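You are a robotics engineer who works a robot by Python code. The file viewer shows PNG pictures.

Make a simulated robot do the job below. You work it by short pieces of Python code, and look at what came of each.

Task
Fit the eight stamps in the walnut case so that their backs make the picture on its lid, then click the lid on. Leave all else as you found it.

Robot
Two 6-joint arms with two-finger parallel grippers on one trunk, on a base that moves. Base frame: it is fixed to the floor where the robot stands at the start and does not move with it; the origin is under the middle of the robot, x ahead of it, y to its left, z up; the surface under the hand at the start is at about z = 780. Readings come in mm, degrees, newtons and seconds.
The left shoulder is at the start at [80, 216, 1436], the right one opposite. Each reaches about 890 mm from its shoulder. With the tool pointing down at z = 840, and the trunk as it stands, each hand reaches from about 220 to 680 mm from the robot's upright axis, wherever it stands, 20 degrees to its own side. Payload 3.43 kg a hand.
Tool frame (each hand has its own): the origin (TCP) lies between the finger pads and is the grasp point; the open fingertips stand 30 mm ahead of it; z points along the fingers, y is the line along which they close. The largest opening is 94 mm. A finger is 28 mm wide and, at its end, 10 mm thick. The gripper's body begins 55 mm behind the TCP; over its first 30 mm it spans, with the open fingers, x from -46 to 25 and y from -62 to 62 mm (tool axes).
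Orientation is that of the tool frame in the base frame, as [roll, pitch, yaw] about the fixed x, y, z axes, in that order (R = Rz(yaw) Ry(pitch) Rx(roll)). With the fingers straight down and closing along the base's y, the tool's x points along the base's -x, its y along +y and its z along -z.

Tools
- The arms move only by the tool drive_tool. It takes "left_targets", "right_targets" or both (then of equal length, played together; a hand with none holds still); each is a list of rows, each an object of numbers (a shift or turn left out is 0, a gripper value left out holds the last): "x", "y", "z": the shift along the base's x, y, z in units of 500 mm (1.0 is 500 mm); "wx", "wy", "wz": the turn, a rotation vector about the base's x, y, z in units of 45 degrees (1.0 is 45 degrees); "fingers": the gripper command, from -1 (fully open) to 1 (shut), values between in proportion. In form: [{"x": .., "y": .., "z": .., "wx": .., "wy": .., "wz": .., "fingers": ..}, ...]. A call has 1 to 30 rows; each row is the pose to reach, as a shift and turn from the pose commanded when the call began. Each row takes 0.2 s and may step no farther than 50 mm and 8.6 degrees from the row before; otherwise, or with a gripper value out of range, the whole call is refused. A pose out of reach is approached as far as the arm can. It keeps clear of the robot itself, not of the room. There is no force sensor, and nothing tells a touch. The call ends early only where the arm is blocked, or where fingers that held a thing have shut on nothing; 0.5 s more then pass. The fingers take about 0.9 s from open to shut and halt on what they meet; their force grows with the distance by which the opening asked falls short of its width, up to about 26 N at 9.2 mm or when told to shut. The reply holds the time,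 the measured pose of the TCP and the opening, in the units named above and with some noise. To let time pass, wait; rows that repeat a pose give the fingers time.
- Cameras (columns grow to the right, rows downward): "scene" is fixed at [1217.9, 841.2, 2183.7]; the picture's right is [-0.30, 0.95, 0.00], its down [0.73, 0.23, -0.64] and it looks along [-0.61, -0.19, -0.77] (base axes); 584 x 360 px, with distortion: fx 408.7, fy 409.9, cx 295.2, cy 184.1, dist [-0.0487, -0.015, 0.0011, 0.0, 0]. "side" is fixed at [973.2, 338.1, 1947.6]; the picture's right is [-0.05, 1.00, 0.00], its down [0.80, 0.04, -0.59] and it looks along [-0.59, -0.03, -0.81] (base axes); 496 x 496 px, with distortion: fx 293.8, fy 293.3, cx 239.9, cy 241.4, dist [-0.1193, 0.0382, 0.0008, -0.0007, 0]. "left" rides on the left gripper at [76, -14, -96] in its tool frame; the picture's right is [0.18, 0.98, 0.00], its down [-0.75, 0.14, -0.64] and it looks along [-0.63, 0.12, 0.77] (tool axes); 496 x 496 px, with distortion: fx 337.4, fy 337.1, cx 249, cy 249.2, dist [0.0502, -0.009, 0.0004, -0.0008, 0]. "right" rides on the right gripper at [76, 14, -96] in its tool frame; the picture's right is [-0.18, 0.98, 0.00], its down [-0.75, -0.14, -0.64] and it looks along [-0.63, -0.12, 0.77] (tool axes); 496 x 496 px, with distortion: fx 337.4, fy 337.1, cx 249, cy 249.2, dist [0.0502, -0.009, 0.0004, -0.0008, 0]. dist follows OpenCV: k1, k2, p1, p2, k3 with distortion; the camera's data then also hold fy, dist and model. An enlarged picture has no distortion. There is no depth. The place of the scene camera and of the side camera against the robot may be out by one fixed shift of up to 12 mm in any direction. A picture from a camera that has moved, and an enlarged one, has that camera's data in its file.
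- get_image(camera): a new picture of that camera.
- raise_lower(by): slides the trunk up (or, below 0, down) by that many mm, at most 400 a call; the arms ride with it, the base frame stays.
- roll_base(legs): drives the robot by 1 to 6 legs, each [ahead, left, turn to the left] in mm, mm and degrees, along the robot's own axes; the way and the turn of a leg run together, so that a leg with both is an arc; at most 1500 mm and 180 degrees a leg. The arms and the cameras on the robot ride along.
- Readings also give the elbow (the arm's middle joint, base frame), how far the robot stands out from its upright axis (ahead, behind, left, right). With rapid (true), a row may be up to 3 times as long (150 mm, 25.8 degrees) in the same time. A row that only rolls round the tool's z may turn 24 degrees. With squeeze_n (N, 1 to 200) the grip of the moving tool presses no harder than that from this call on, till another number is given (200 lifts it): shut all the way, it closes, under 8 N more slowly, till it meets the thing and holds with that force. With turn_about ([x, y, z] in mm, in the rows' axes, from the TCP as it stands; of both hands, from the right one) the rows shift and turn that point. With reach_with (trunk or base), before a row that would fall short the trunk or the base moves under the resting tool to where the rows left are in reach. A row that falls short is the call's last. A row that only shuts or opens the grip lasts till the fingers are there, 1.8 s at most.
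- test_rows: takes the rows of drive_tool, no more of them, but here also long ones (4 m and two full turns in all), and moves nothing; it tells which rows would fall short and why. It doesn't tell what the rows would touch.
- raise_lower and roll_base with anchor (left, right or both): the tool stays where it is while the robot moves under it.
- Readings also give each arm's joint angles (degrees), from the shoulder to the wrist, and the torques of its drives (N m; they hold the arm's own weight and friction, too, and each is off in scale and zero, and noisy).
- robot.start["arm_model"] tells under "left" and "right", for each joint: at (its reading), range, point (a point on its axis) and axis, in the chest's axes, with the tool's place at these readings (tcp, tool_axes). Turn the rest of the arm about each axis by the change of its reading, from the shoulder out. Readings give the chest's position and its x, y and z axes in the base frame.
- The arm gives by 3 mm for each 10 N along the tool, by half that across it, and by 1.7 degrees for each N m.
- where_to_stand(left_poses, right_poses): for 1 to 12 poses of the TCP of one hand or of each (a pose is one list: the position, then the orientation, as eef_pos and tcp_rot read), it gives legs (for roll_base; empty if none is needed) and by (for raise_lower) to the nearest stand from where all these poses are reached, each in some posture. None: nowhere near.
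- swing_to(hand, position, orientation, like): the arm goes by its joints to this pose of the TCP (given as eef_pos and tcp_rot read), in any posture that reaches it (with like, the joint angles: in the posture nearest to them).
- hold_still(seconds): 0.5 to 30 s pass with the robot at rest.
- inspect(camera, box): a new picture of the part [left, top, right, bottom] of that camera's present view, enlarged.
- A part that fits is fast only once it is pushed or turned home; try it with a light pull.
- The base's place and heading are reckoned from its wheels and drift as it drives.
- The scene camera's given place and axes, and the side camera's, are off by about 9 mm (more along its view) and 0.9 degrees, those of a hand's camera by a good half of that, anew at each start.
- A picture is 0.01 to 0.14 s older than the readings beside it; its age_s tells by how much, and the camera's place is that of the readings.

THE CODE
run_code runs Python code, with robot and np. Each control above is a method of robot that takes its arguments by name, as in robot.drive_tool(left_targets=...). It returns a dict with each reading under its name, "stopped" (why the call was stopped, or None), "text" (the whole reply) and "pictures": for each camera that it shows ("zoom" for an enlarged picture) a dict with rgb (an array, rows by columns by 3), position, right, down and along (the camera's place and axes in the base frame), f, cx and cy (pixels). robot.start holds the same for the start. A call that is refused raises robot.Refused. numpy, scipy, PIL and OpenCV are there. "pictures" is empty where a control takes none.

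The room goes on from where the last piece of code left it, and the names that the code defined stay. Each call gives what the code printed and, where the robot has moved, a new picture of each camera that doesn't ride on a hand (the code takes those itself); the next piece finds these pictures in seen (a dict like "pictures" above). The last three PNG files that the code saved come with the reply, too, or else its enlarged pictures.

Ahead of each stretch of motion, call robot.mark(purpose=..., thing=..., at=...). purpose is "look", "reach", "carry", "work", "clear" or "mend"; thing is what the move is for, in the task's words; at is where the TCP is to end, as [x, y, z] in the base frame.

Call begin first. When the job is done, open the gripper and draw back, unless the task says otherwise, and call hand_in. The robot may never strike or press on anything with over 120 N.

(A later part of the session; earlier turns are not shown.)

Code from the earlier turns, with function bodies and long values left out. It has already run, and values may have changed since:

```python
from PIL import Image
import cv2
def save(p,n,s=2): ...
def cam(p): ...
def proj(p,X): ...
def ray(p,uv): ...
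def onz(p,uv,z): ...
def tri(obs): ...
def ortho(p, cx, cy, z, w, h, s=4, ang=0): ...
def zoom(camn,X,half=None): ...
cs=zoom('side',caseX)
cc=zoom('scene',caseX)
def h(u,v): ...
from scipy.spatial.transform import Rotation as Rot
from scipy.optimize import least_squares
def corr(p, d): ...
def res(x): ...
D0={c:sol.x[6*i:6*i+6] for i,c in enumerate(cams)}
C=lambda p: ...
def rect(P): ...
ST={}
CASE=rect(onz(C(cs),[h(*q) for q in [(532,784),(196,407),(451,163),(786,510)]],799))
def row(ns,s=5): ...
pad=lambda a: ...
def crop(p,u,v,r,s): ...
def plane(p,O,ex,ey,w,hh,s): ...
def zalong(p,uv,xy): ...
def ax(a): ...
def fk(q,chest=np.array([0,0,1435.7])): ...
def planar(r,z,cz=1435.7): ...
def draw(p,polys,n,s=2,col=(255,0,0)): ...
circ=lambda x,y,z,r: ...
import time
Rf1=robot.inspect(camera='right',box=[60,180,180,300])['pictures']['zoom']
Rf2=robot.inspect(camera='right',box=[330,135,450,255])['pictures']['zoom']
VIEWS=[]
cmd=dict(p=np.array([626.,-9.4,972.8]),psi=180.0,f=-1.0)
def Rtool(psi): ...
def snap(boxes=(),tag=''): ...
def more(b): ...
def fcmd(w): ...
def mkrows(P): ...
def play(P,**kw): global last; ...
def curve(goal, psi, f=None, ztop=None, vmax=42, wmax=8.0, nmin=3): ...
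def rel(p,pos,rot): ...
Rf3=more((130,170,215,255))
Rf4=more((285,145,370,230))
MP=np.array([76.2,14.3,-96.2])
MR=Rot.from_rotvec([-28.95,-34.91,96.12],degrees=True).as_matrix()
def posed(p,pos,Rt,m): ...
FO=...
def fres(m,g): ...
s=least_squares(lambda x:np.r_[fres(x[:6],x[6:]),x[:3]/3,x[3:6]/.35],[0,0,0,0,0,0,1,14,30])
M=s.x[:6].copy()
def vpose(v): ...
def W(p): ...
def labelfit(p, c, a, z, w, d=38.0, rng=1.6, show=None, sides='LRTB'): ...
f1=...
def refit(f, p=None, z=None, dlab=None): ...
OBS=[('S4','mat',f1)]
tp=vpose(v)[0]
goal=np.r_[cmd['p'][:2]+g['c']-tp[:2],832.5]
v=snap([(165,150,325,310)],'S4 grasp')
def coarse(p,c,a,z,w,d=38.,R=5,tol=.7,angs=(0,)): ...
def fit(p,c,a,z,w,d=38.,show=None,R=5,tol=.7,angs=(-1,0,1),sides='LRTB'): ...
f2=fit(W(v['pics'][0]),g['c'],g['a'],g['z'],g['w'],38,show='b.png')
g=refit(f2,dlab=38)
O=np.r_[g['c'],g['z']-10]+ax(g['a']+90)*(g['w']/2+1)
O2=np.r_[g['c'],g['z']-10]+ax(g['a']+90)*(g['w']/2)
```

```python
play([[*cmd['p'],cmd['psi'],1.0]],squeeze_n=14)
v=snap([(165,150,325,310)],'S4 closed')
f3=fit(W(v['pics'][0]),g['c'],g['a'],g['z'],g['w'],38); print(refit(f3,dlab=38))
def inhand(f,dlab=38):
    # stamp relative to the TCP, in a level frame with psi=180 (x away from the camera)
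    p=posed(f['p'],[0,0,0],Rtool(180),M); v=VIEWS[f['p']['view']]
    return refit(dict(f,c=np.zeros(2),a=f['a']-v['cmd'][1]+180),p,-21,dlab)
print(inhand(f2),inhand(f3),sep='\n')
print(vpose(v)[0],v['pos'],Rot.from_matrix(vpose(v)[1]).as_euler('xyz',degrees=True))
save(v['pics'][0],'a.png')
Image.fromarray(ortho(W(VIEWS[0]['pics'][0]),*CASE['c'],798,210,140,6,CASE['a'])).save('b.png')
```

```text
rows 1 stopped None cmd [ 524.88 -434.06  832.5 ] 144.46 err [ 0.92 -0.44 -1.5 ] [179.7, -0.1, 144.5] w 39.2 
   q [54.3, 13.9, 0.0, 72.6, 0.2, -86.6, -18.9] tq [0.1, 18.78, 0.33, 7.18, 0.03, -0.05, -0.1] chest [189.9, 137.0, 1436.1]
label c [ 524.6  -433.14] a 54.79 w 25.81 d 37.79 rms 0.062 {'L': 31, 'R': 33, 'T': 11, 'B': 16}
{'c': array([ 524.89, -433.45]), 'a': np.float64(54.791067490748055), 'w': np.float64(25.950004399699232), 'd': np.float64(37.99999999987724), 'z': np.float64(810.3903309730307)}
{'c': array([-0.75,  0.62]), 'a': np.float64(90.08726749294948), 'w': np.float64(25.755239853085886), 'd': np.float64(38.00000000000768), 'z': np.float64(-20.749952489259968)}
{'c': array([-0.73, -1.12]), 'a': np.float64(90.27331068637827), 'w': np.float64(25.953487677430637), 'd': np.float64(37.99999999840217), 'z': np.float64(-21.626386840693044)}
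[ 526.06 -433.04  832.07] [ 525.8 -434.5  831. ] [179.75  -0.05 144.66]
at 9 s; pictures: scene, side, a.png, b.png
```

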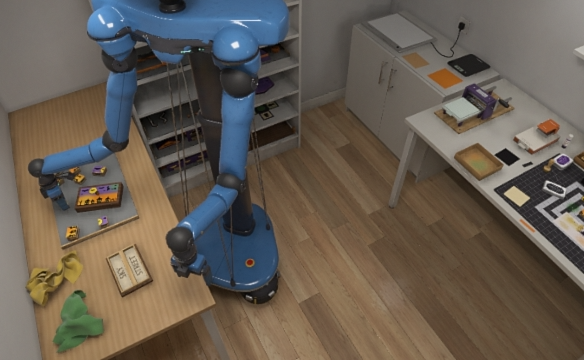

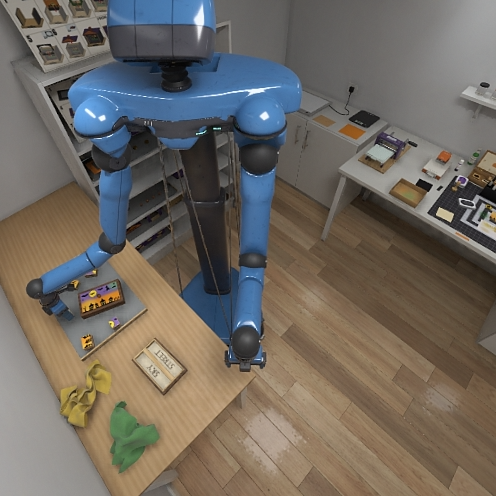

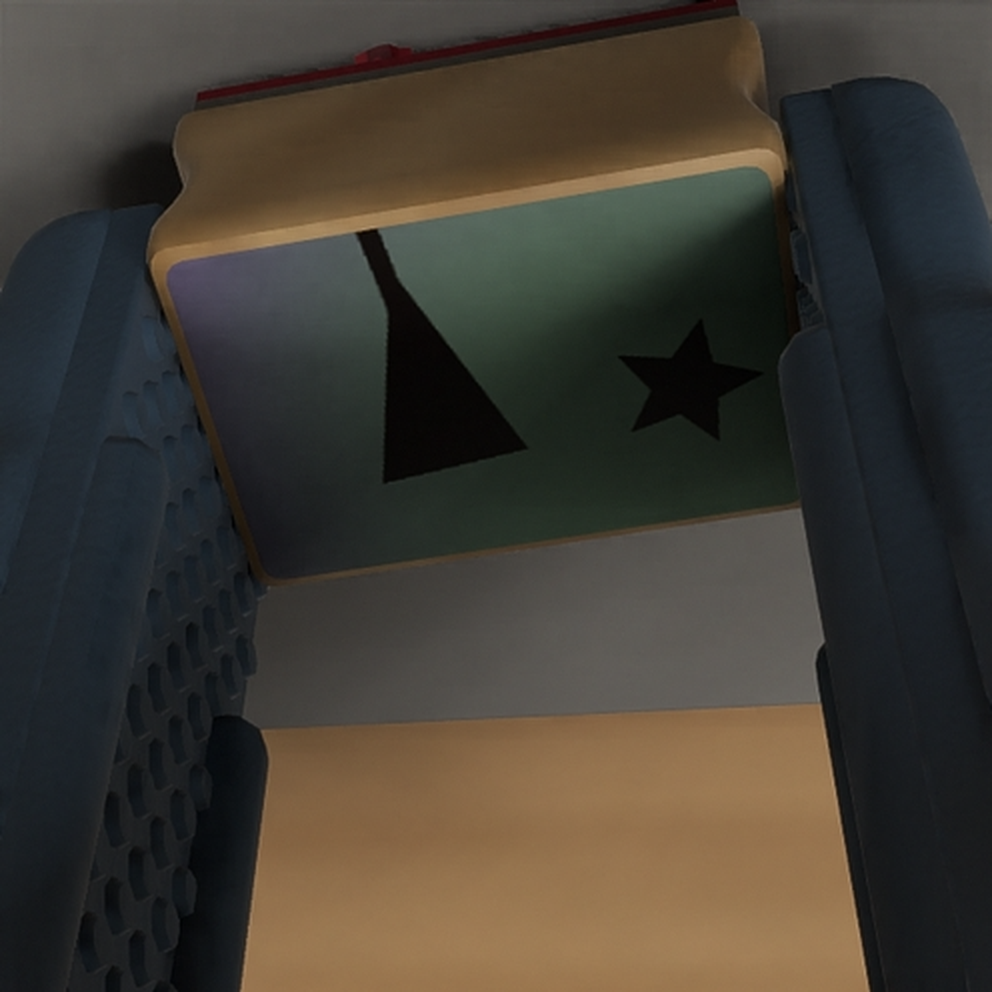

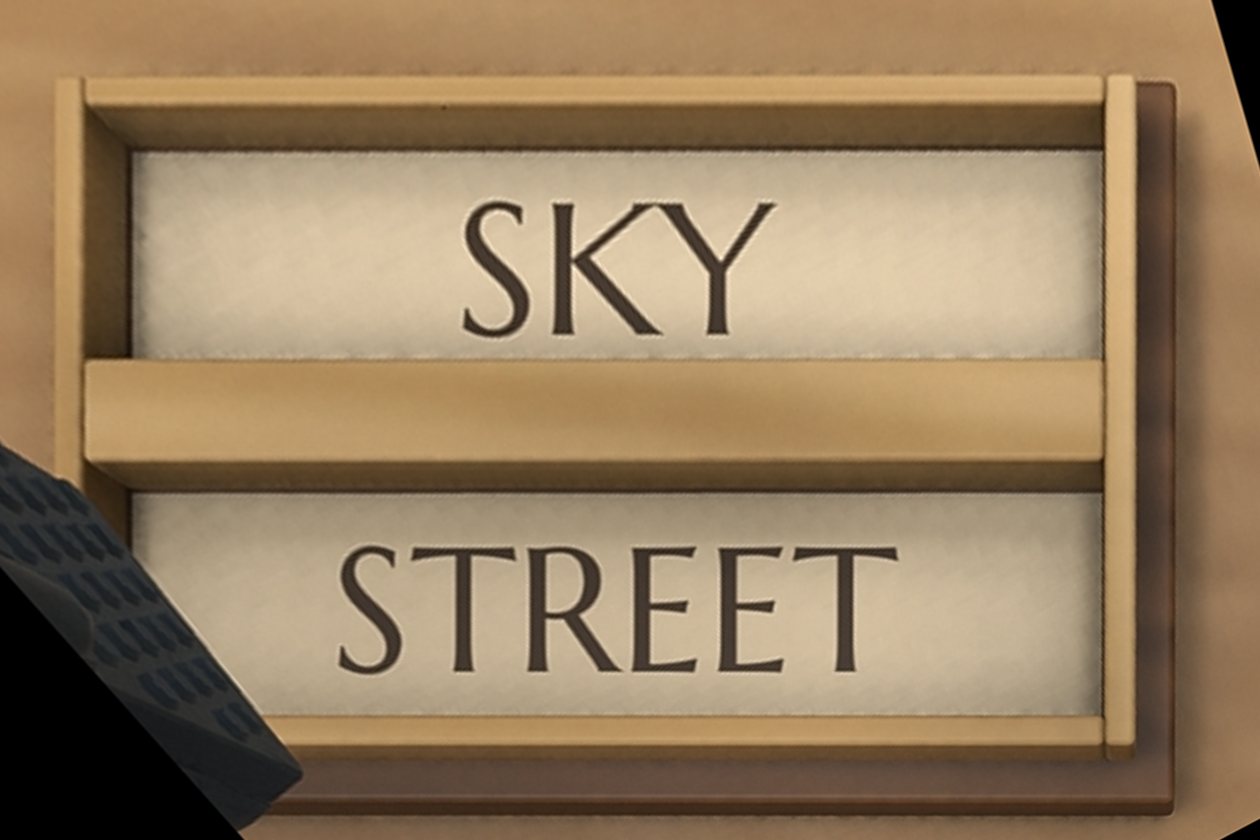

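```python
K=dict(c=CASE['c']+(-5.1*ax(CASE['a']-90)+.5*ax(CASE['a']))[:2],a=CASE['a']+.05,z=800.4)
def cxy(u,w,K_=None): k=K_ or K; return k['c']+(u*ax(k['a']-90)+w*ax(k['a']))[:2]
def cuv(xy,K_=None): k=K_ or K; d=np.array(xy)[...,:2]-k['c']; return np.stack([d@ax(k['a']-90)[:2],d@ax(k['a'])[:2]],-1)
goal=np.r_[cxy(68.5,29.2),862]
P=curve(goal,K['a']+90,ztop=(945,900)); print(P[:,:4])
robot.mark(purpose='carry',thing='green star stamp',at=[float(goal[0]),float(goal[1]),835])
play(P)
v=snap([(100,0,420,320),(150,120,340,310)],'S4 over case')
print(vpose(v)[0],v['pos'],Rot.from_matrix(vpose(v)[1]).as_euler('xyz',degrees=True))
save(v['full'],'a.png');save(v['pics'][1],'b.png')
Image.fromarray(ortho(W(v['full']),*cxy(40,0),K['z'],130,140,8,K['a'])).save('c.png')
```

```text
[[ 524.91 -434.    845.67  144.45]
 [ 525.68 -432.22  871.9   143.99]
 [ 533.49 -414.07  904.75  139.35]
 [ 546.16 -384.63  916.84  131.83]
 [ 558.84 -355.19  920.78  124.31]
 [ 571.51 -325.75  921.64  116.78]
 [ 584.19 -296.31  920.86  109.26]
 [ 596.86 -266.87  919.01  101.73]
 [ 609.54 -237.43  916.37   94.21]
 [ 622.21 -207.99  913.06   86.69]
 [ 634.88 -178.55  909.1    79.16]
 [ 647.56 -149.11  904.36   71.64]
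 [ 660.23 -119.67  898.4    64.11]
 [ 672.91  -90.23  889.49   56.59]
 [ 680.64  -72.29  874.96   52.  ]
 [ 681.31  -70.72  862.     51.6 ]]
rows 16 stopped None cmd [681.31 -70.72 862.  ] 51.6 err [ 2.89  0.52 -1.  ] [-180.0, 0.2, 51.3] w 39.2 
   q [-1.3, 9.2, 0.0, 84.2, -0.1, -93.5, 129.9] tq [0.23, 16.58, 0.36, 8.2, -0.02, 0.04, -0.08] chest [189.8, 136.9, 1436.1]
[683.15 -68.56 861.7 ] [684.2 -70.2 861. ] [179.97   0.15  51.49]
at 12 s; pictures: scene, side, a.png, b.png, c.png
```

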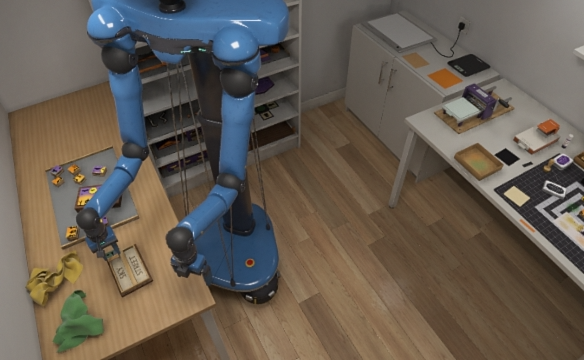

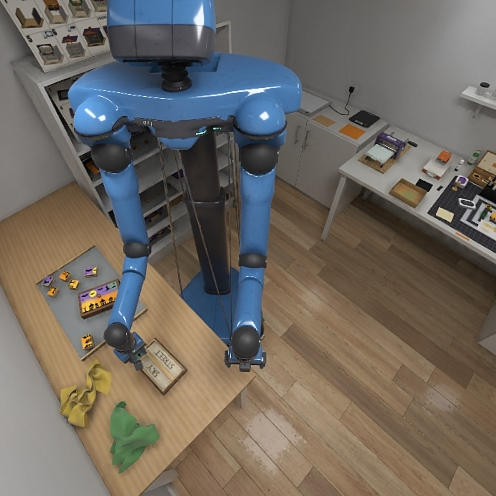

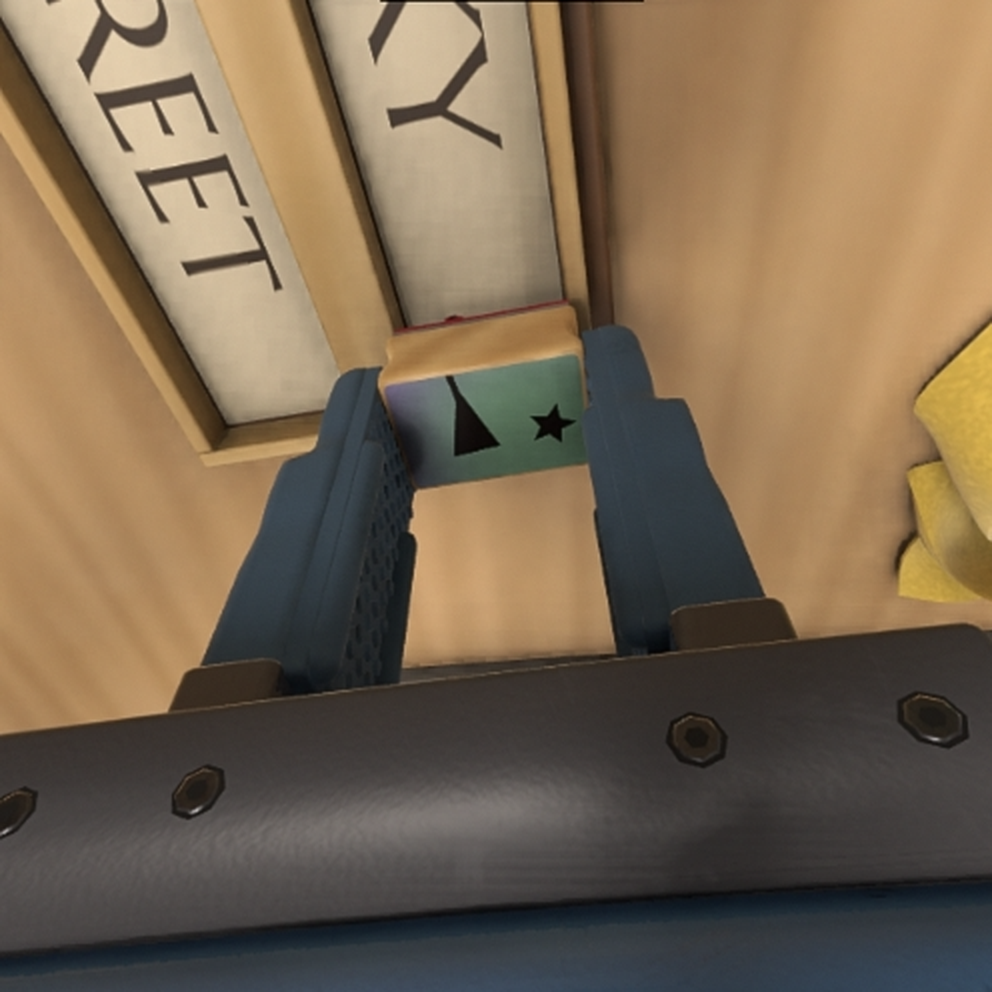

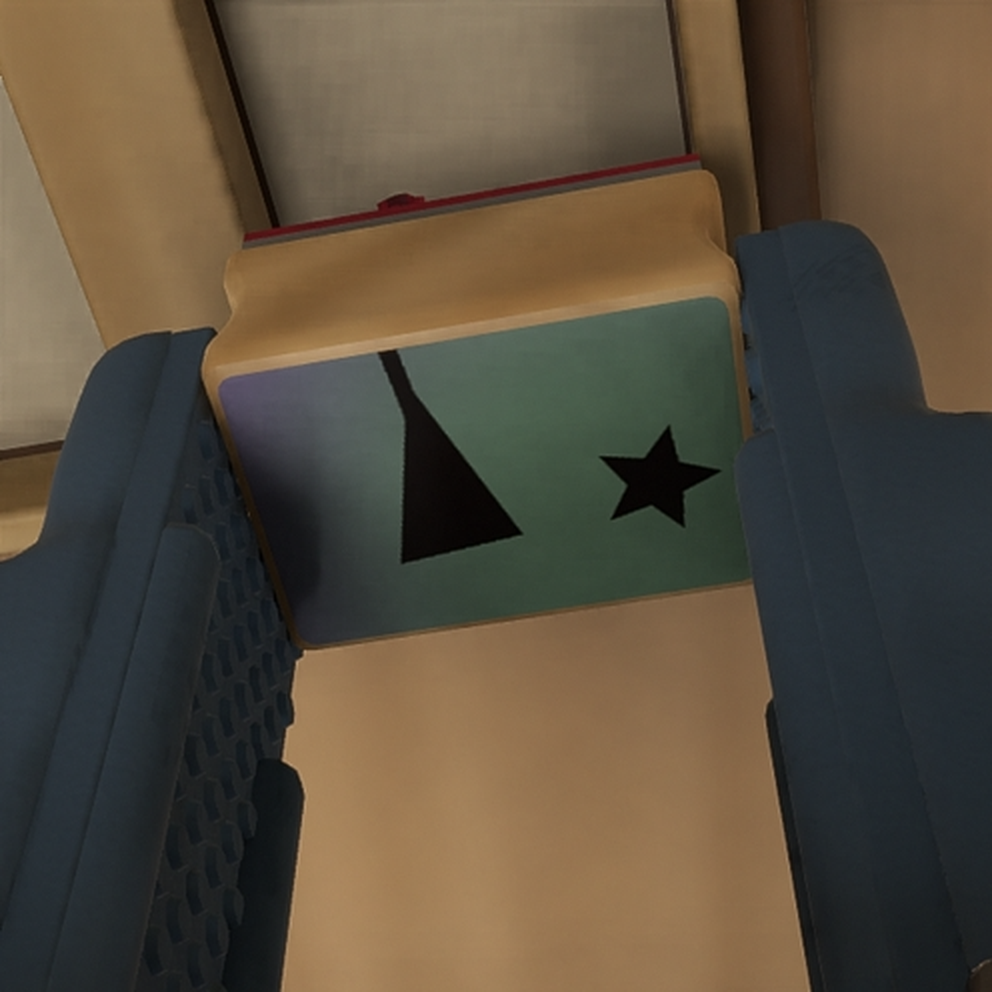

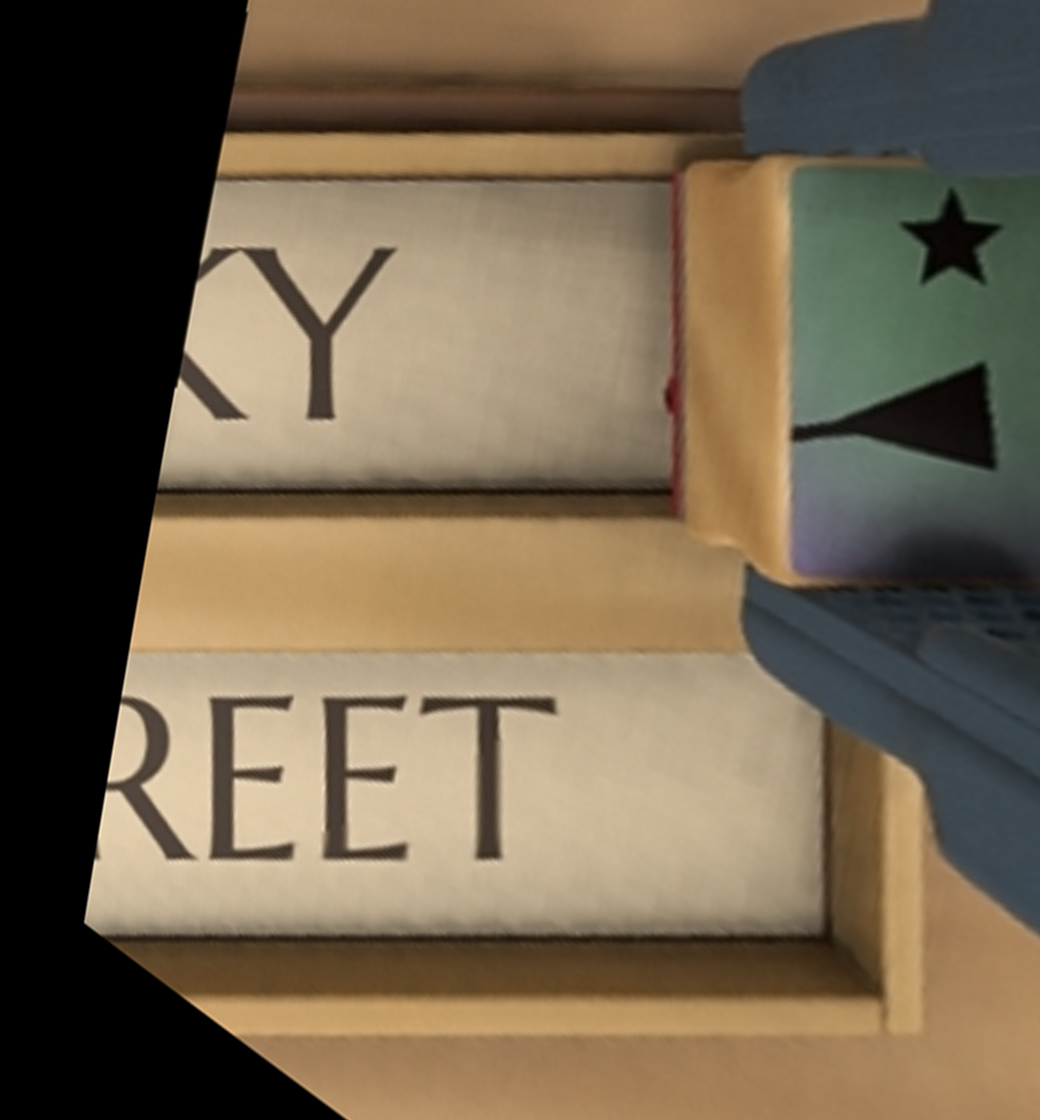

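```python
for b in [(0,0,160,160),(150,0,320,170),(50,110,190,250)]: more(b)
def mosaic(ps,c,z,w,hh,s,a):
    out=None
    for p in sorted(ps,key=lambda p:p['f']):
        im=ortho(p,*c,z,w,hh,s,a); m=np.zeros_like(p['rgb']); m[3:-3,3:-3]=255; m=ortho(dict(p,rgb=m),*c,z,w,hh,s,a)[...,0]>250
        if out is None: out=im
        else: out[m]=im[m]
    return out
def hp(im,s):
    g=np.log(im.astype(np.float32).mean(2)+10); g=cv2.GaussianBlur(g,(0,0),.25*s)-cv2.GaussianBlur(g,(0,0),1.2*s); return g
def track(T,feat,p,c,a,z,s,R=3.,half=2.5,thr=.85):
    # T: template top view (object frame), feat: (right,up) in mm. Returns index, picture point
    hh,w=T.shape[0]/s,T.shape[1]/s
    I=hp(ortho(p,*c,z,w,hh,s,a),s); Tg=hp(T,s); k=int(half*s); r=int(R*s); idx=[];uv=[]
    for i,(u,vv) in enumerate(feat):
        x=int(round(T.shape[1]/2+u*s)); y=int(round(T.shape[0]/2-vv*s))
        if min(x,y)<k+r or x+k+r>=T.shape[1] or y+k+r>=T.shape[0]: continue
        m=cv2.matchTemplate(I[y-k-r:y+k+r+1,x-k-r:x+k+r+1],Tg[y-k:y+k+1,x-k:x+k+1],cv2.TM_CCOEFF_NORMED)
        j,l=np.unravel_index(m.argmax(),m.shape)
        if m.max()<thr or min(j,l)==0 or max(j,l)==2*r: continue
        gx,gy=(m[j,l+1]-m[j,l-1])/2,(m[j+1,l]-m[j-1,l])/2; xy=(m[j+1,l+1]-m[j+1,l-1]-m[j-1,l+1]+m[j-1,l-1])/4
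        d=-np.linalg.solve([[m[j,l+1]-2*m[j,l]+m[j,l-1],xy],[xy,m[j+1,l]-2*m[j,l]+m[j-1,l]]],[gx,gy])
        if abs(d).max()>1.2: continue
        X=np.r_[c,z]+(u+(l-r+d[0])/s)*ax(a-90)+(vv-(j-r+d[1])/s)*ax(a); q=proj(p,X)[0]
        e=proj(p,[X+half*1.3*ax(t) for t in (0,90,180,270)])
        if e.min()<2 or e[:,0].max()>p['rgb'].shape[1]-2 or e[:,1].max()>p['rgb'].shape[0]-2: continue
        idx.append(i);uv.append(q)
    return np.array(idx,int),np.array(uv)
def feats(T,s,mask,n=80,md=3):
    q=cv2.goodFeaturesToTrack(hp(T,s),n,.1,md*s,mask=mask.astype(np.uint8),blockSize=int(1.5*s))[:,0]
    return np.c_[(q[:,0]-T.shape[1]/2)/s,-(q[:,1]-T.shape[0]/2)/s]
v0=VIEWS[0]; zf=791
TC=ortho(W(v0['pics'][0]),*K['c'],zf,190,120,8,K['a'])
mk=np.zeros(TC.shape[:2]); mk[8*17:8*46,8*60:8*130]=1; mk[8*76:8*103,8*42:8*148]=1
FC=feats(TC,8,mk); print(len(FC))
POBS=[]
for p in v0['pics']+v['pics']+[v['full']]:
    i,uv=track(TC,FC,W(p),K['c'],K['a'],zf,8,R=4); print(len(i),end=' ')
    if len(i): POBS.append(('text',p,i,uv)); d=cuv(onz(W(p),uv,zf))-FC[i]; print(np.median(d,0),d.std(0))
for p in (cs,cc):
    i,uv=track(TC,FC,C(p),CASE['c'],K['a'],zf-3,8,R=4,half=4,thr=.75); d=cuv(onz(C(p),uv,zf))-FC[i]; print(len(i),np.median(d,0),d.std(0)); POBS.append(('text',p,i,uv))
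Image.fromarray(mosaic([W(p) for p in v['pics']+[v['full']]],cxy(45,0),804.5,100,130,10,K['a'])).save('a.png')
Image.fromarray(mosaic([W(p) for p in v0['pics']],cxy(0,0),804.5,200,130,7,K['a'])).save('b.png')
```

```text
48
48 [-0.  0.] [0. 0.]
13 [-0.1   0.05] [0.04 0.02]
39 [-0.08  0.06] [0.03 0.03]
27 [-0.07  0.06] [0.04 0.03]
14 [-0.99 -1.61] [0.2  0.31]
0 23 [-0.86 -1.92] [0.18 0.14]
7 [-1.07 -1.19] [0.1  0.17]
4 [-0.57 -1.77] [0.05 0.14]
30 [-1.07 -1.86] [0.17 0.31]
48 [3.64 0.55] [0.03 0.1 ]
48 [3.57 0.78] [0.05 0.06]
at 12 s; pictures: a.png, b.png
```

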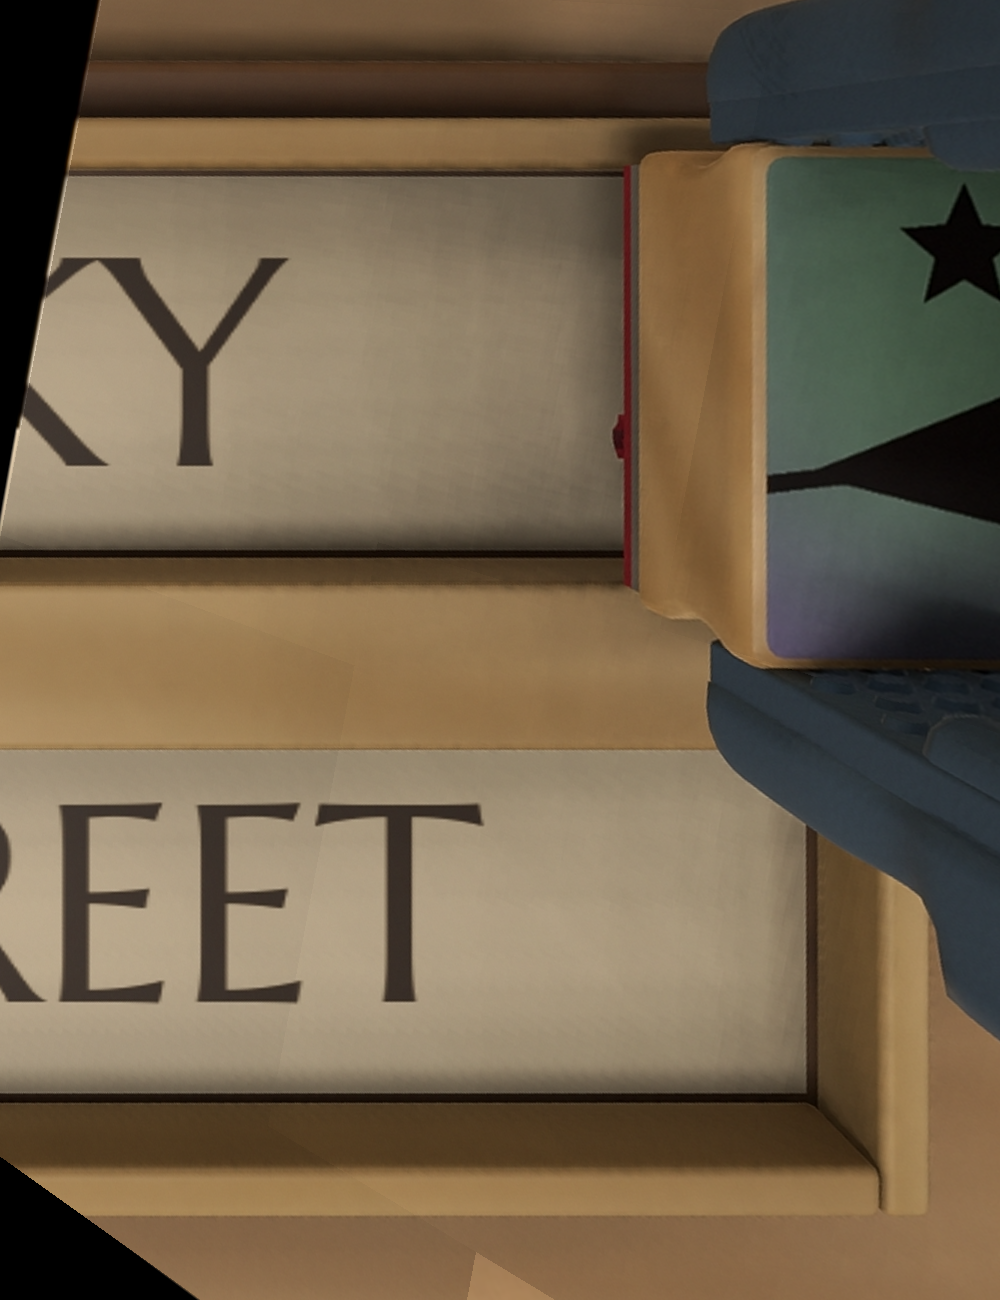

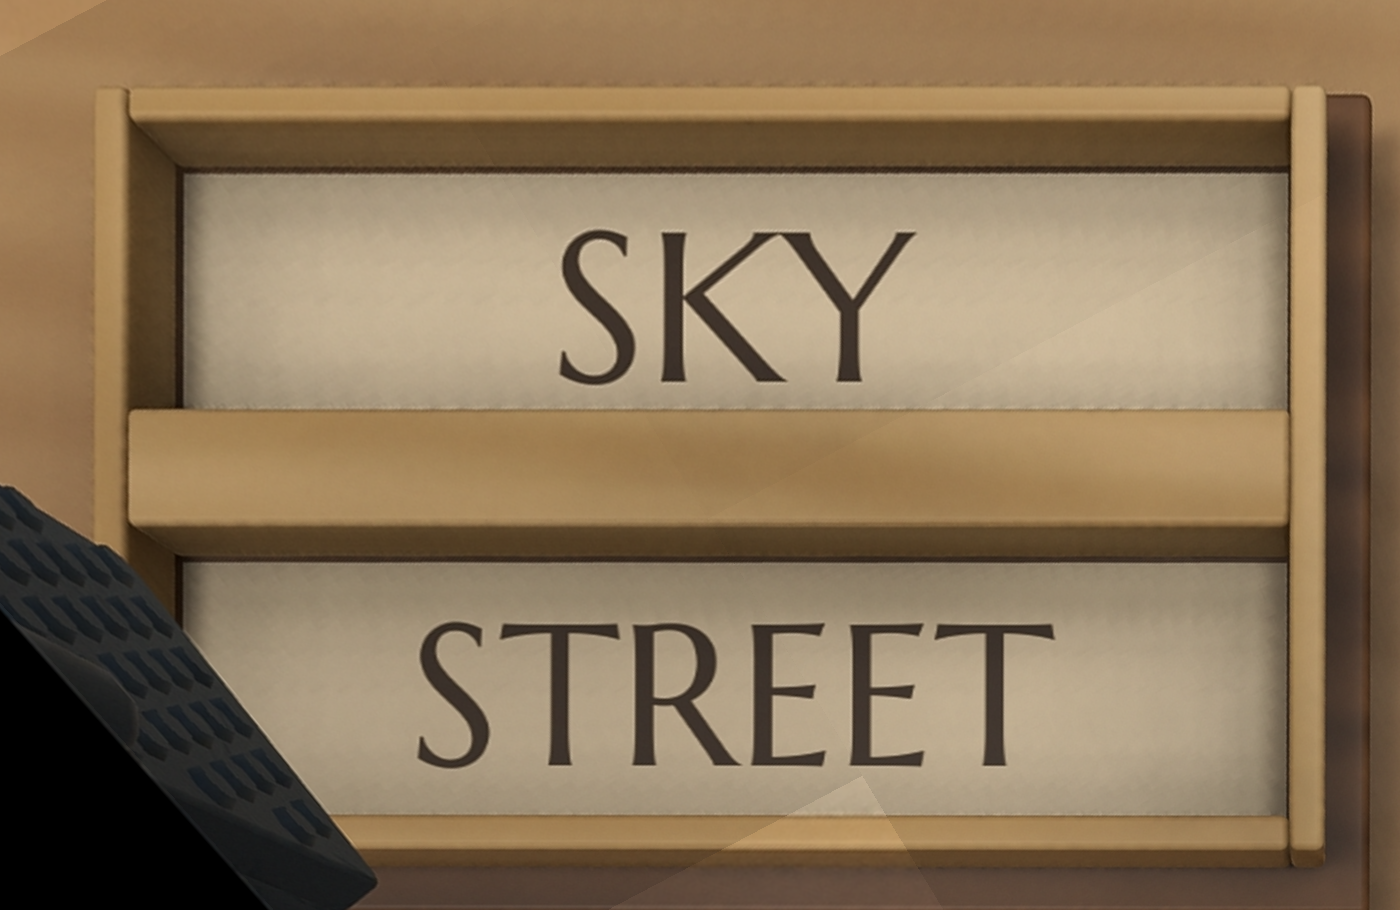

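```python
def cam(p):
    Rm=np.array([p['right'],p['down'],p['along']],float)
    if abs(Rm@Rm.T-np.eye(3)).max()>1e-9: U,_,Vt=np.linalg.svd(Rm); Rm=U@Vt
    K_=np.array([[p['f'],0,p['cx']-.5],[0,p.get('fy',p['f']),p['cy']-.5],[0,0,1.]])
    return Rm,np.array(p['position'],float),K_,np.array(p.get('dist',np.zeros(5)),float)
for _,p,i,uv in POBS:
    if p['cam']=='right':
        d=cuv(onz(W(p),uv,zf))-FC[i]; ref=[o for o in POBS if o[1].get('view')==p['view']][0]; dr=dict(zip(ref[2],cuv(onz(W(ref[1]),ref[3],zf))-FC[ref[2]]))
        e=[d[k]-dr[j] for k,j in enumerate(i) if j in dr]; print(p['view'],p['f'],np.mean(e,0)*100 if e else None)
G=dict(L=83.3,Wo=54.6,t=5.,D=8.5,H=13.,pi=.7); RB=.8
def case_lines(G):
    # name: (axis the line is fixed in, position, outward sign, kind)
    o={}
    for s,n in ((1,'T'),(-1,'B')):
        o['o'+n]=(1,s*G['Wo'],s,'top'); o['i'+n]=(1,s*(G['Wo']-G['t']),-s,'top'); o['d'+n]=(1,s*G['D'],s,'top')
        o['p'+n]=(1,s*(G['Wo']-G['t']-G['pi']),s,'paper'); o['q'+n]=(1,s*(G['D']+G['pi']),-s,'paper')
    for s,n in ((1,'R'),(-1,'L')):
        o['o'+n]=(0,s*(G['L']+G['t']),s,'top'); o['i'+n]=(0,s*G['L'],-s,'top'); o['p'+n]=(0,s*(G['L']-G['pi']),s,'paper')
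    return o
def eff(line,k,G,cpos):
    a,x,sg,kind=line
    if kind=='paper': return x,k['z']-G['H']
    dx=(cuv(cpos,k)[a]-x)*sg; dz=cpos[2]-k['z']
    n=np.array([dz,-dx])/np.hypot(dx,dz) if dx<0 else np.array([.707,.707])
    return x+sg*RB*(n[0]-1),k['z']+RB*(n[1]-1)
def hidden(cpos,X,boxes):
    hid=np.zeros(len(X),bool)
    for c,a,hs in boxes:
        B=np.array([ax(a-90),ax(a),[0,0,1]]); o=B@(cpos-np.array(c)); d=(X-cpos)@B.T+1e-9
        t1,t2=(-np.array(hs)-o)/d,(np.array(hs)-o)/d
        tn,tf=np.minimum(t1,t2).max(1),np.maximum(t1,t2).min(1); hid|=(tn<tf)&(tn<.998)&(tf>0)
    return hid
PLACED={}
def handboxes(v,held=None):
    tp,Rt=vpose(v); psi=v['cmd'][1]; b=[]
    for s in (1,-1):
        b.append((tp+s*(v['w']/2+5.5)*ax(psi+90)+[0,0,10],psi+90,(16,7.5,42))); b.append((tp+s*(v['w']/2+9)*ax(psi+90)+[0,0,30],psi+90,(17,12,42)))
    b.append((tp+[0,0,70]-10*ax(psi),psi+90,(38,70,17)))
    if held: b.append((tp+[0,0,-34],psi+90,(ST[held]['w']/2+2.5,22,14.5)))
    for n,q in PLACED.items(): b.append((np.r_[q['c'],q['z']-13],q['a'],(ST[n]['w']/2+1,20.6,13.5)))
    return b
def case_edges(p,k,boxes,rng=.6):
    cpos=np.array(p['position']); f=np.log(cv2.GaussianBlur(p['rgb'].astype(np.float32),(0,0),.7)+25); out={}
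    walls=[(np.r_[cxy(0,w,k),k['z']-6.5],k['a'],(G['L'],hh+.3,6.5)) for w,hh in ((0,G['D']),(G['Wo']-2.5,2.5),(-G['Wo']+2.5,2.5))]+[(np.r_[cxy(s*(G['L']+2.5),0,k),k['z']-6.5],k['a'],(2.8,G['Wo'],6.5)) for s in (1,-1)]
    for n,line in case_lines(G).items():
        a,_,sg,kind=line; x,z=eff(line,k,G,cpos)
        dx=(cuv(cpos,k)[a]-x)*sg/(cpos[2]-z)
        if kind=='top' and (-.12 if n[0]!='o' else 0)<dx<.14: continue
        ts=np.arange(-80,80.1,2.) if a==1 else np.r_[np.arange(-47,-10,2.),np.arange(11,48,2.)]
        e=ax(k['a']) if a==1 else ax(k['a']-90); tdir=ax(k['a']-90) if a==1 else ax(k['a'])
        X=np.r_[k['c'],z]+x*e+ts[:,None]*tdir
        ok=~(hidden(cpos,X,boxes+(walls if kind=='paper' else [])))
        q=proj(p,X); ok&=(q.min(1)>8)&(q[:,0]<f.shape[1]-8)&(q[:,1]<f.shape[0]-8)
        if ok.sum()<5: continue
        X=X[ok]; off=np.arange(-rng-.05,rng+.051,.025); pr=0
        for dt in (-.6,-.3,0,.3,.6):
            q=proj(p,(X[:,None]+off[None,:,None]*e*sg+dt*tdir).reshape(-1,3)).astype(np.float32).reshape(len(X),-1,2)
            pr=pr+cv2.remap(f,q[...,0],q[...,1],cv2.INTER_CUBIC)
        from scipy.ndimage import gaussian_filter1d
        gr=gaussian_filter1d(pr,3,axis=1,order=1,mode='nearest'); gr=-gr.sum(2) if kind=='paper' else np.linalg.norm(gr,axis=2)
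        j=gr.argmax(1); o=off[j]; tt=ts[ok]
        from scipy.stats import theilslopes
        sl=theilslopes(o,tt)[0]; rs=o-sl*tt; good=(abs(rs-np.median(rs))<.12)&(abs(o)<rng)
        if good.sum()>=5 and good.mean()>.55: out[n]=proj(p,(X+o[:,None]*e*sg)[good])
    return out
def edge_res(p,E,k,G):
    Ls=case_lines(G); r={}
    for n,uv in E.items():
        x,z=eff(Ls[n],k,G,np.array(p['position'])); r[n]=cuv(onz(p,uv,z),k)[:,Ls[n][0]]-x
    return r
k0=dict(c=cxy(1.35,-1.9),a=K['a'],z=804.5); k4=dict(c=cxy(-.3,-1.6),a=K['a']+.05,z=804.5)
EOBS=[]
for vv,k,held in ((v0,k0,None),(v,k4,'S4')):
    for p in vv['pics']:
        E=case_edges(W(p),k,handboxes(vv,held),.8); EOBS.append((p,E)); print(vv['id'],{n:(len(r),round(float(r.mean()),2)) for n,r in edge_res(W(p),E,k,G).items()})
ks=dict(c=CASE['c']+.4*ax(CASE['a']-90)[:2],a=CASE['a']+.05,z=799.5)
for p in (cs,cc):
    E=case_edges(C(p),ks,[],1.2); EOBS.append((p,E)); print({n:(len(r),round(float(r.mean()),2)) for n,r in edge_res(C(p),E,ks,G).items()})
```

```text
0 701.8 [0. 0.]
0 1203.1 [3.05 1.66]
0 1199.8 [4.89 1.95]
0 1201.1 [5.69 1.35]
4 529.6 [0. 0.]
4 1072.0 [-0.39  0.77]
4 990.3 [-0.19 -1.03]
4 1205.2 [-0.53  0.76]
4 337.4 [2.43 1.45]
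0 {'oT': (76, 0.34), 'iT': (71, 0.26), 'dT': (73, 0.46), 'pT': (76, 0.76), 'oB': (62, 0.09), 'iB': (63, 0.38), 'dB': (80, 0.25), 'qB': (81, 0.76), 'pR': (34, -0.72), 'oL': (19, -0.17), 'iL': (19, -0.16), 'pL': (16, -0.74)}
0 {'dT': (24, 0.41), 'oB': (26, 0.03), 'iB': (26, 0.32), 'dB': (40, 0.16), 'qB': (23, 0.31), 'pR': (32, -0.63)}
0 {'oT': (41, 0.28), 'iT': (43, 0.18), 'dT': (53, 0.41), 'oB': (21, 0.13), 'iB': (27, 0.4), 'dB': (57, 0.2), 'qB': (34, 0.25), 'oL': (19, -0.12), 'iL': (19, -0.04), 'pL': (16, -0.77)}
0 {'oT': (59, 0.34), 'iT': (57, 0.17), 'dT': (45, 0.41), 'iB': (7, 0.33), 'dB': (40, 0.16), 'qB': (26, 0.31), 'pR': (22, -0.56)}
4 {'oT': (29, 0.38), 'dT': (29, -0.19), 'pT': (27, 0.41), 'qT': (31, -0.64), 'dB': (33, -0.11)}
4 {'oT': (8, 0.32), 'dT': (8, -0.2), 'qT': (8, -0.64), 'dB': (10, -0.11)}
4 {'dT': (6, -0.23), 'oB': (20, -0.69), 'iB': (23, -0.4), 'dB': (30, -0.07)}
4 {'oT': (30, 0.36), 'dT': (26, -0.21), 'pT': (28, 0.38), 'qT': (31, -0.6), 'dB': (8, -0.1)}
4 {'dT': (6, -0.18), 'oB': (22, -0.69), 'iB': (26, -0.4), 'dB': (17, -0.09)}
{'oT': (78, 0.51), 'pT': (80, 0.74), 'qT': (71, 0.43), 'oB': (81, -0.09), 'pB': (73, -0.13), 'qB': (80, 0.22), 'oR': (38, -0.05), 'iR': (35, -0.3), 'pR': (37, 0.44), 'oL': (38, -1.1), 'iL': (29, -0.96)}
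{'oT': (79, 0.99), 'pT': (78, 1.1), 'qB': (78, 0.92), 'oR': (25, 0.94), 'iR': (28, 0.61), 'pR': (36, 1.12), 'oL': (36, -0.54)}
at 12 s; pictures: none, as the robot has not moved
```

```python
def vprior(v):
    p,Rt=vpose(v); R2=Rot.from_euler('xyz',v['rot'],degrees=True)
    return .65*p+.35*v['pos'],Rot.concatenate([Rot.from_matrix(Rt),R2]).mean([.65,.35]).as_matrix()
PAR=dict(m=M.copy(),g=np.array([.6,13.7,30]),side=D0['side'].copy(),scene=D0['scene'].copy(),k=np.r_[k4['c'],k4['a'],804.5],G=np.array([G[x] for x in G]),hom=np.array([0,0,0,0,0,0,0,0.]),sz=np.array([811.,38.]))
def textuv(hm,F):
    q=np.c_[F[:,0]*(1+hm[0]/100)+F[:,1]*hm[1]/100+hm[2],F[:,0]*hm[3]/100+F[:,1]*(1+hm[4]/100)+hm[5]]
    return q/(1+F@hm[6:8]/1e4)[:,None]
def lin2(r):
    # squeeze a row of residuals along a line into two
    t=np.linspace(-1,1,len(r)); b=(r*t).sum()/(t*t).sum(); return [r.mean()-.58*b,r.mean()+.58*b]
def lab_res(p,f,c,a,z,w,d):
    o=[]
    for k,uv in f['uv'].items():
        q=onz(p,uv,z)[:,:2]-c; u=q@ax(a-90)[:2]; t=q@ax(a)[:2]; o+=lin2({'L':-u-w/2,'R':u-w/2,'T':t-d/2,'B':-t-d/2}[k])
    return np.array(o)
def bundle():
    global M,K,G,DL,ZS
    used=sorted({o[1]['view'] for o in POBS if 'view' in o[1]}|{o[0]['view'] for o in EOBS if 'view' in o[0]}|{o[2]['p']['view'] for o in OBS})
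    for i in used: PAR.setdefault(i,np.zeros(6))
    for n,_,f in OBS: PAR.setdefault(n,np.r_[f['c'],f['a'],f['w']])
    keys=list(PAR); cuts=np.cumsum([len(PAR[k]) for k in keys])[:-1]; pri={i:vprior(VIEWS[i]) for i in used}
    def pose(P,i): return pri[i][0]+P[i][:3],Rot.from_rotvec(P[i][3:],degrees=True).as_matrix()@pri[i][1]
    def res(x,parts=False):
        P=dict(zip(keys,np.split(x,cuts))); k=dict(c=P['k'][:2],a=P['k'][2],z=P['k'][3]); Gg=dict(zip(G,P['G']))
        Q=lambda p: posed(p,*pose(P,p['view']),P['m']) if p['cam']=='right' else corr(p,P[p['cam']])
        R={'fing':fres(P['m'],P['g']),'m':np.r_[P['m'][:3]/3,P['m'][3:]/.35],'fix':np.r_[P['side'],P['scene']]/np.tile([10,10,12,.6,.6,.6],2),'views':np.concatenate([P[i]/[.6,.6,.6,.08,.08,.08] for i in used]),'text':[],'edge':[],'lab':[]}
        for _,p,i,uv in POBS: R['text']+=list((cuv(onz(Q(p),uv,k['z']-Gg['H']),k)-textuv(P['hom'],FC[i])).ravel()/(.06*max(1,np.sqrt(len(i)/6))*(1 if p['cam']=='right' else 1.5)))
        for p,E in EOBS:
            for n,r in edge_res(Q(p),E,k,Gg).items(): R['edge']+=list(np.array(lin2(r))/(.1 if p['cam']=='right' else .25))
        for n,_,f in OBS: R['lab']+=list(lab_res(Q(f['p']),f,P[n][:2],P[n][2],P['sz'][0],P[n][3],P['sz'][1])/.03)
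        return R if parts else np.concatenate([np.array(r) for r in R.values()])
    s=least_squares(res,np.concatenate([PAR[k] for k in keys]),loss='soft_l1',f_scale=2,x_scale='jac',max_nfev=15,ftol=1e-4)
    PAR.update(zip(keys,np.split(s.x,cuts))); sd=dict(zip(keys,np.split(np.sqrt(np.diag(np.linalg.pinv(s.jac.T@s.jac))),cuts)))
    for k in keys: print(k,PAR[k],'+-',sd[k]) if not isinstance(k,int) else print(k,PAR[k])
    print({k:(len(r),round(float(np.sqrt(np.mean(np.square(r)))),2)) for k,r in res(s.x,True).items()})
    M=PAR['m'];K=dict(c=PAR['k'][:2],a=PAR['k'][2],z=PAR['k'][3]);G=dict(zip(G,PAR['G']));ZS,DL=PAR['sz']; D0['side']=PAR['side'];D0['scene']=PAR['scene']
    for i in used: VIEWS[i]['fit']=pose(PAR,i)
EOBS=[(p,{n:u for n,u in E.items() if n[0] not in 'pq' or p.get('view')==4}) for p,E in EOBS]
t=time.time();bundle();print(time.time()-t)
EOBS=[]
for vv,held in ((v0,None),(v,'S4')):
    for p in vv['pics']: EOBS.append((p,case_edges(W(p),K,handboxes(vv,held),.6)))
for p in (cs,cc): EOBS.append((p,case_edges(C(p),K,[],.8)))
bundle()
for p,E in EOBS: print(p.get('view'),{n:(len(r),round(float(r.mean()),2)) for n,r in edge_res(W(p) if 'view' in p else C(p),E,K,G).items()})
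```

```text
m [ 0.32  1.34  3.27  0.12 -0.25 -0.16] +- [0.5  0.33 0.68 0.1  0.12 0.09]
g [ 0.58 13.68 30.03] +- [0.22 0.09 0.3 ]
side [ 2.   -8.09  8.71  0.52 -0.48  0.6 ] +- [5.3  5.52 4.76 0.26 0.23 0.16]
scene [ 2.21  0.35 -2.14  0.13 -0.37 -0.31] +- [5.25 5.16 6.28 0.16 0.17 0.12]
k [700.05   2.24 -38.27 804.61] +- [0.5  0.53 0.13 0.93]
G [82.33 54.67  5.    8.49 12.63  0.52] +- [0.35 0.21 0.07 0.05 0.1  0.06]
hom [-0.08 -0.12 -0.03  0.52 -0.09  0.54 -0.22 -0.96] +- [0.39 0.13 0.14 0.11 0.37 0.05 0.17 0.18]
sz [811.1   37.89] +- [2.66 0.69]
0 [-0.15  0.17 -0.21  0.05  0.04  0.13]
1 [ 0.04 -0.88 -0.05 -0.01  0.05  0.02]
2 [-0.51 -1.27 -0.22 -0.03  0.09  0.01]
4 [-0.23 -0.06  0.04 -0.04  0.11  0.15]
S4 [ 525.39 -433.6    54.51   25.79] +- [1.13 1.22 0.13 0.47]
{'fing': (17, 1.14), 'm': (6, 0.61), 'fix': (12, 0.61), 'views': (24, 0.88), 'text': (602, 1.27), 'edge': (114, 4.17), 'lab': (16, 2.55)}
7.547171354293823
m [ 0.19  0.89  3.55  0.01 -0.28 -0.16] +- [0.39 0.24 0.6  0.07 0.09 0.08]
g [ 0.47 13.63 29.97] +- [0.17 0.08 0.3 ]
side [-1.65 -6.07  6.93  0.61 -0.33  0.59] +- [4.38 4.6  4.34 0.21 0.19 0.14]
scene [ 1.09  6.07  0.48  0.31 -0.41 -0.29] +- [4.42 4.04 5.89 0.13 0.14 0.1 ]
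k [700.22   1.73 -38.39 804.63] +- [0.5  0.48 0.1  0.92]
G [82.88 54.7   5.13  8.45 11.51  0.5 ] +- [0.31 0.2  0.03 0.03 0.06 0.03]
hom [-0.59 -0.18 -0.46  0.08 -0.69  0.74  0.    0.02] +- [0.37 0.07 0.06 0.06 0.36 0.02 0.14 0.14]
sz [810.41  37.95] +- [2.54 0.67]
0 [0.34 0.16 0.28 0.05 0.03 0.  ]
1 [0.31 0.1  0.01 0.01 0.   0.01]
2 [-0.31 -0.1  -0.01  0.   -0.03 -0.01]
4 [-0.32 -0.16 -0.26  0.01  0.05  0.  ]
S4 [ 526.02 -433.01   54.51   25.76] +- [1.09 1.08 0.11 0.45]
{'fing': (17, 0.79), 'm': (6, 0.63), 'fix': (12, 0.6), 'views': (24, 0.35), 'text': (602, 0.28), 'edge': (154, 0.76), 'lab': (16, 0.28)}
0 {'oT': (81, -0.06), 'iT': (81, 0.08), 'dT': (78, 0.12), 'pT': (80, 0.06), 'oB': (61, -0.09), 'iB': (63, 0.04), 'dB': (79, -0.09), 'qB': (81, 0.08), 'oL': (19, -0.01), 'iL': (19, -0.11), 'pL': (16, -0.05)}
0 {'dT': (24, 0.1), 'oB': (25, -0.12), 'iB': (27, 0.01), 'dB': (39, -0.16), 'qB': (40, 0.06)}
0 {'oT': (37, -0.07), 'iT': (44, 0.12), 'dT': (55, 0.05), 'pT': (44, 0.0), 'oB': (21, -0.1), 'iB': (28, 0.02), 'dB': (58, -0.12), 'qB': (59, 0.04), 'oL': (19, 0.04), 'iL': (19, 0.01), 'pL': (16, 0.06)}
0 {'oT': (58, -0.1), 'iT': (57, 0.04), 'dT': (44, 0.08), 'pT': (57, 0.05), 'iB': (8, 0.01), 'dB': (38, -0.16), 'qB': (40, 0.05)}
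4 {'oT': (29, -0.02), 'dT': (28, -0.09), 'pT': (27, 0.0), 'qT': (31, 0.01), 'dB': (33, 0.04)}
4 {'oT': (8, -0.03), 'dT': (7, -0.07), 'qT': (8, 0.02), 'dB': (9, 0.04)}
4 {'dT': (7, -0.12), 'oB': (19, -0.03), 'iB': (23, 0.09), 'dB': (30, 0.08), 'pB': (32, 0.02)}
4 {'oT': (29, -0.01), 'dT': (26, -0.1), 'pT': (27, -0.03), 'qT': (31, 0.04), 'dB': (7, 0.05)}
4 {'dT': (7, -0.06), 'oB': (21, -0.04), 'iB': (25, 0.08), 'dB': (16, 0.06), 'pB': (27, 0.02)}
None {'oT': (80, -0.12), 'pT': (78, -0.01), 'qT': (74, 0.36), 'oB': (78, 0.11), 'pB': (70, 0.12), 'qB': (80, -0.2), 'oR': (38, 0.0), 'iR': (38, 0.1), 'pR': (38, -0.39), 'oL': (38, -0.03), 'iL': (31, -0.04)}
None {'oT': (72, -0.06), 'pT': (75, -0.01), 'qB': (76, 0.04), 'oR': (26, 0.27), 'iR': (28, 0.3), 'pR': (37, -0.35), 'oL': (38, 0.25), 'iL': (37, 0.16)}
at 12 s; pictures: none, as the robot has not moved
```

```python
from scipy.ndimage import gaussian_filter1d
DL=38.0
def learn(n,f):
    g=refit(f,dlab=DL); ST[n]['lw']=g['w']; ST[n]['w']=g['w']+1.76
    T=ortho(W(f['p']),*g['c'],g['z'],round(g['w']+16),54,10,g['a']); mk=np.zeros(T.shape[:2]); mk[105:-105,105:-105]=1
    ST[n]['T']=T; ST[n]['F']=feats(T,10,mk,25,2.5); return g
def label_edges(p,g,w,boxes,rng=.45):
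    f=np.log(cv2.GaussianBlur(p['rgb'].astype(np.float32),(0,0),.6)+12); ch=np.dstack([f[...,0]-f[...,1],f[...,1]-f[...,2]]); out={}
    for k,da in (('T',0),('L',90),('B',180),('R',-90)):
        half,ln=(w/2,DL/2) if k in 'LR' else (DL/2,w/2); e=ax(g['a']+da); td=ax(g['a']+da+90); ts=np.arange(-ln+2.2,ln-2.1,.8)
        X=np.r_[g['c'],g['z']]+half*e+ts[:,None]*td; q=proj(p,X); ok=~hidden(np.array(p['position']),X,boxes)&(q.min(1)>6)&(q.max(1)<490)
        if ok.sum()<5: continue
        X=X[ok]; off=np.arange(-rng-.1,rng+.11,.02); pr=0
        for dt in (-.3,0,.3):
            q=proj(p,(X[:,None]+off[None,:,None]*e+dt*td).reshape(-1,3)).astype(np.float32).reshape(len(X),-1,2); pr=pr+cv2.remap(ch,q[...,0],q[...,1],cv2.INTER_CUBIC)
        gr=np.linalg.norm(gaussian_filter1d(pr,3,axis=1,order=1,mode='nearest'),axis=2); o=off[gr.argmax(1)]
        good=(abs(o-np.median(o))<.1)&(abs(o)<rng)
        if good.sum()>=5 and good.mean()>.5: out[k]=proj(p,(X+o[:,None]*e)[good])
    return out
def stampfit(p0,n,c,a,z,R=4,fixz=False,quiet=False):
    p=W(p0); s_=ST[n]; x=np.r_[c,a,z]; v=VIEWS[p0['view']]; tp=v.get('fit',vpose(v))[0]; psi=v['cmd'][1]
    boxes=[(tp+s*(v['w']/2+5)*ax(psi+90)+[0,0,25],psi+90,(16,7,40)) for s in (1,-1)]
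    for it in range(3):
        i,uv=track(s_['T'],s_['F'],p,x[:2],x[2],x[3],10,R=R if it==0 else 1,half=2.,thr=.8)
        E=dict(uv=label_edges(p,dict(c=x[:2],a=x[2],z=x[3]),s_['lw'],boxes) if it else {})
        def rr(x):
            k=dict(c=x[:2],a=x[2]); return np.r_[(cuv(onz(p,uv,x[3]),k)-s_['F'][i]).ravel(),2*lab_res(p,E,x[:2],x[2],x[3],s_['lw'],DL),(x[3]-z)*(10 if fixz else .001)]
        so=least_squares(rr,x,loss='soft_l1',f_scale=.04); x=so.x
    g=dict(c=x[:2],a=x[2],z=x[3])
    if not quiet: print(n,'c',x[:2],'a %.2f z %.2f'%(x[2],x[3]),'n',len(i),list(E['uv']),'rms %.3f'%np.sqrt(np.mean(so.fun**2)),'| to TCP: right,up',cuv(x[:2],dict(c=tp[:2],a=x[2])),'dz %.2f'%(x[3]-tp[2]))
    return g
print(learn('S4',f2))
g=stampfit(VIEWS[3]['pics'][0],'S4',f3['c'],f3['a'],811)
tp=v['fit'][0]; g=stampfit(v['pics'][1],'S4',tp[:2],K['a'],tp[2]-21)
print('in case',cuv(g['c']),g['a']-K['a'],g['z']-K['z'])
def side_view(p,n,g,sgn,inset=.88):
    O=np.r_[g['c'],g['z']-10]+sgn*ax(g['a']+90)*(ST[n]['w']/2-inset)
    im=plane(W(p),O,ax(g['a']+90+90*sgn),[0,0,1],50,44,16)
    for u in (-19.88,-19,19,19.88): cv2.line(im,(int(round(400+u*16)),0),(int(round(400+u*16)),703),(0,255,255),1)
    for z in (0,20,26): cv2.line(im,(0,int(192+z*16)),(60,int(192+z*16)),(0,255,255),1)
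    return im
Image.fromarray(np.hstack([side_view(VIEWS[2]['pics'][0],'S4',refit(f2,dlab=38),1),side_view(v['pics'][1],'S4',g,1)])).save('a.png')
```

```text
{'c': array([ 526.08, -433.07]), 'a': np.float64(54.53018276238977), 'w': np.float64(25.78041115468026), 'd': np.float64(37.99999999999244), 'z': np.float64(810.2874468754021)}
S4 c [ 525.19 -432.49] a 54.64 z 810.89 n 11 ['L', 'B', 'R'] rms 0.038 | to TCP: right,up [-1.04 -0.05] dz -21.18
S4 c [683.67 -68.46] a -38.40 z 840.17 n 11 ['L', 'B', 'R'] rms 0.054 | to TCP: right,up [-0.95 -0.14] dz -21.02
in case [65.29 30.62] -0.008114085778508695 35.54635025495895
at 12 s; pictures: a.png
```

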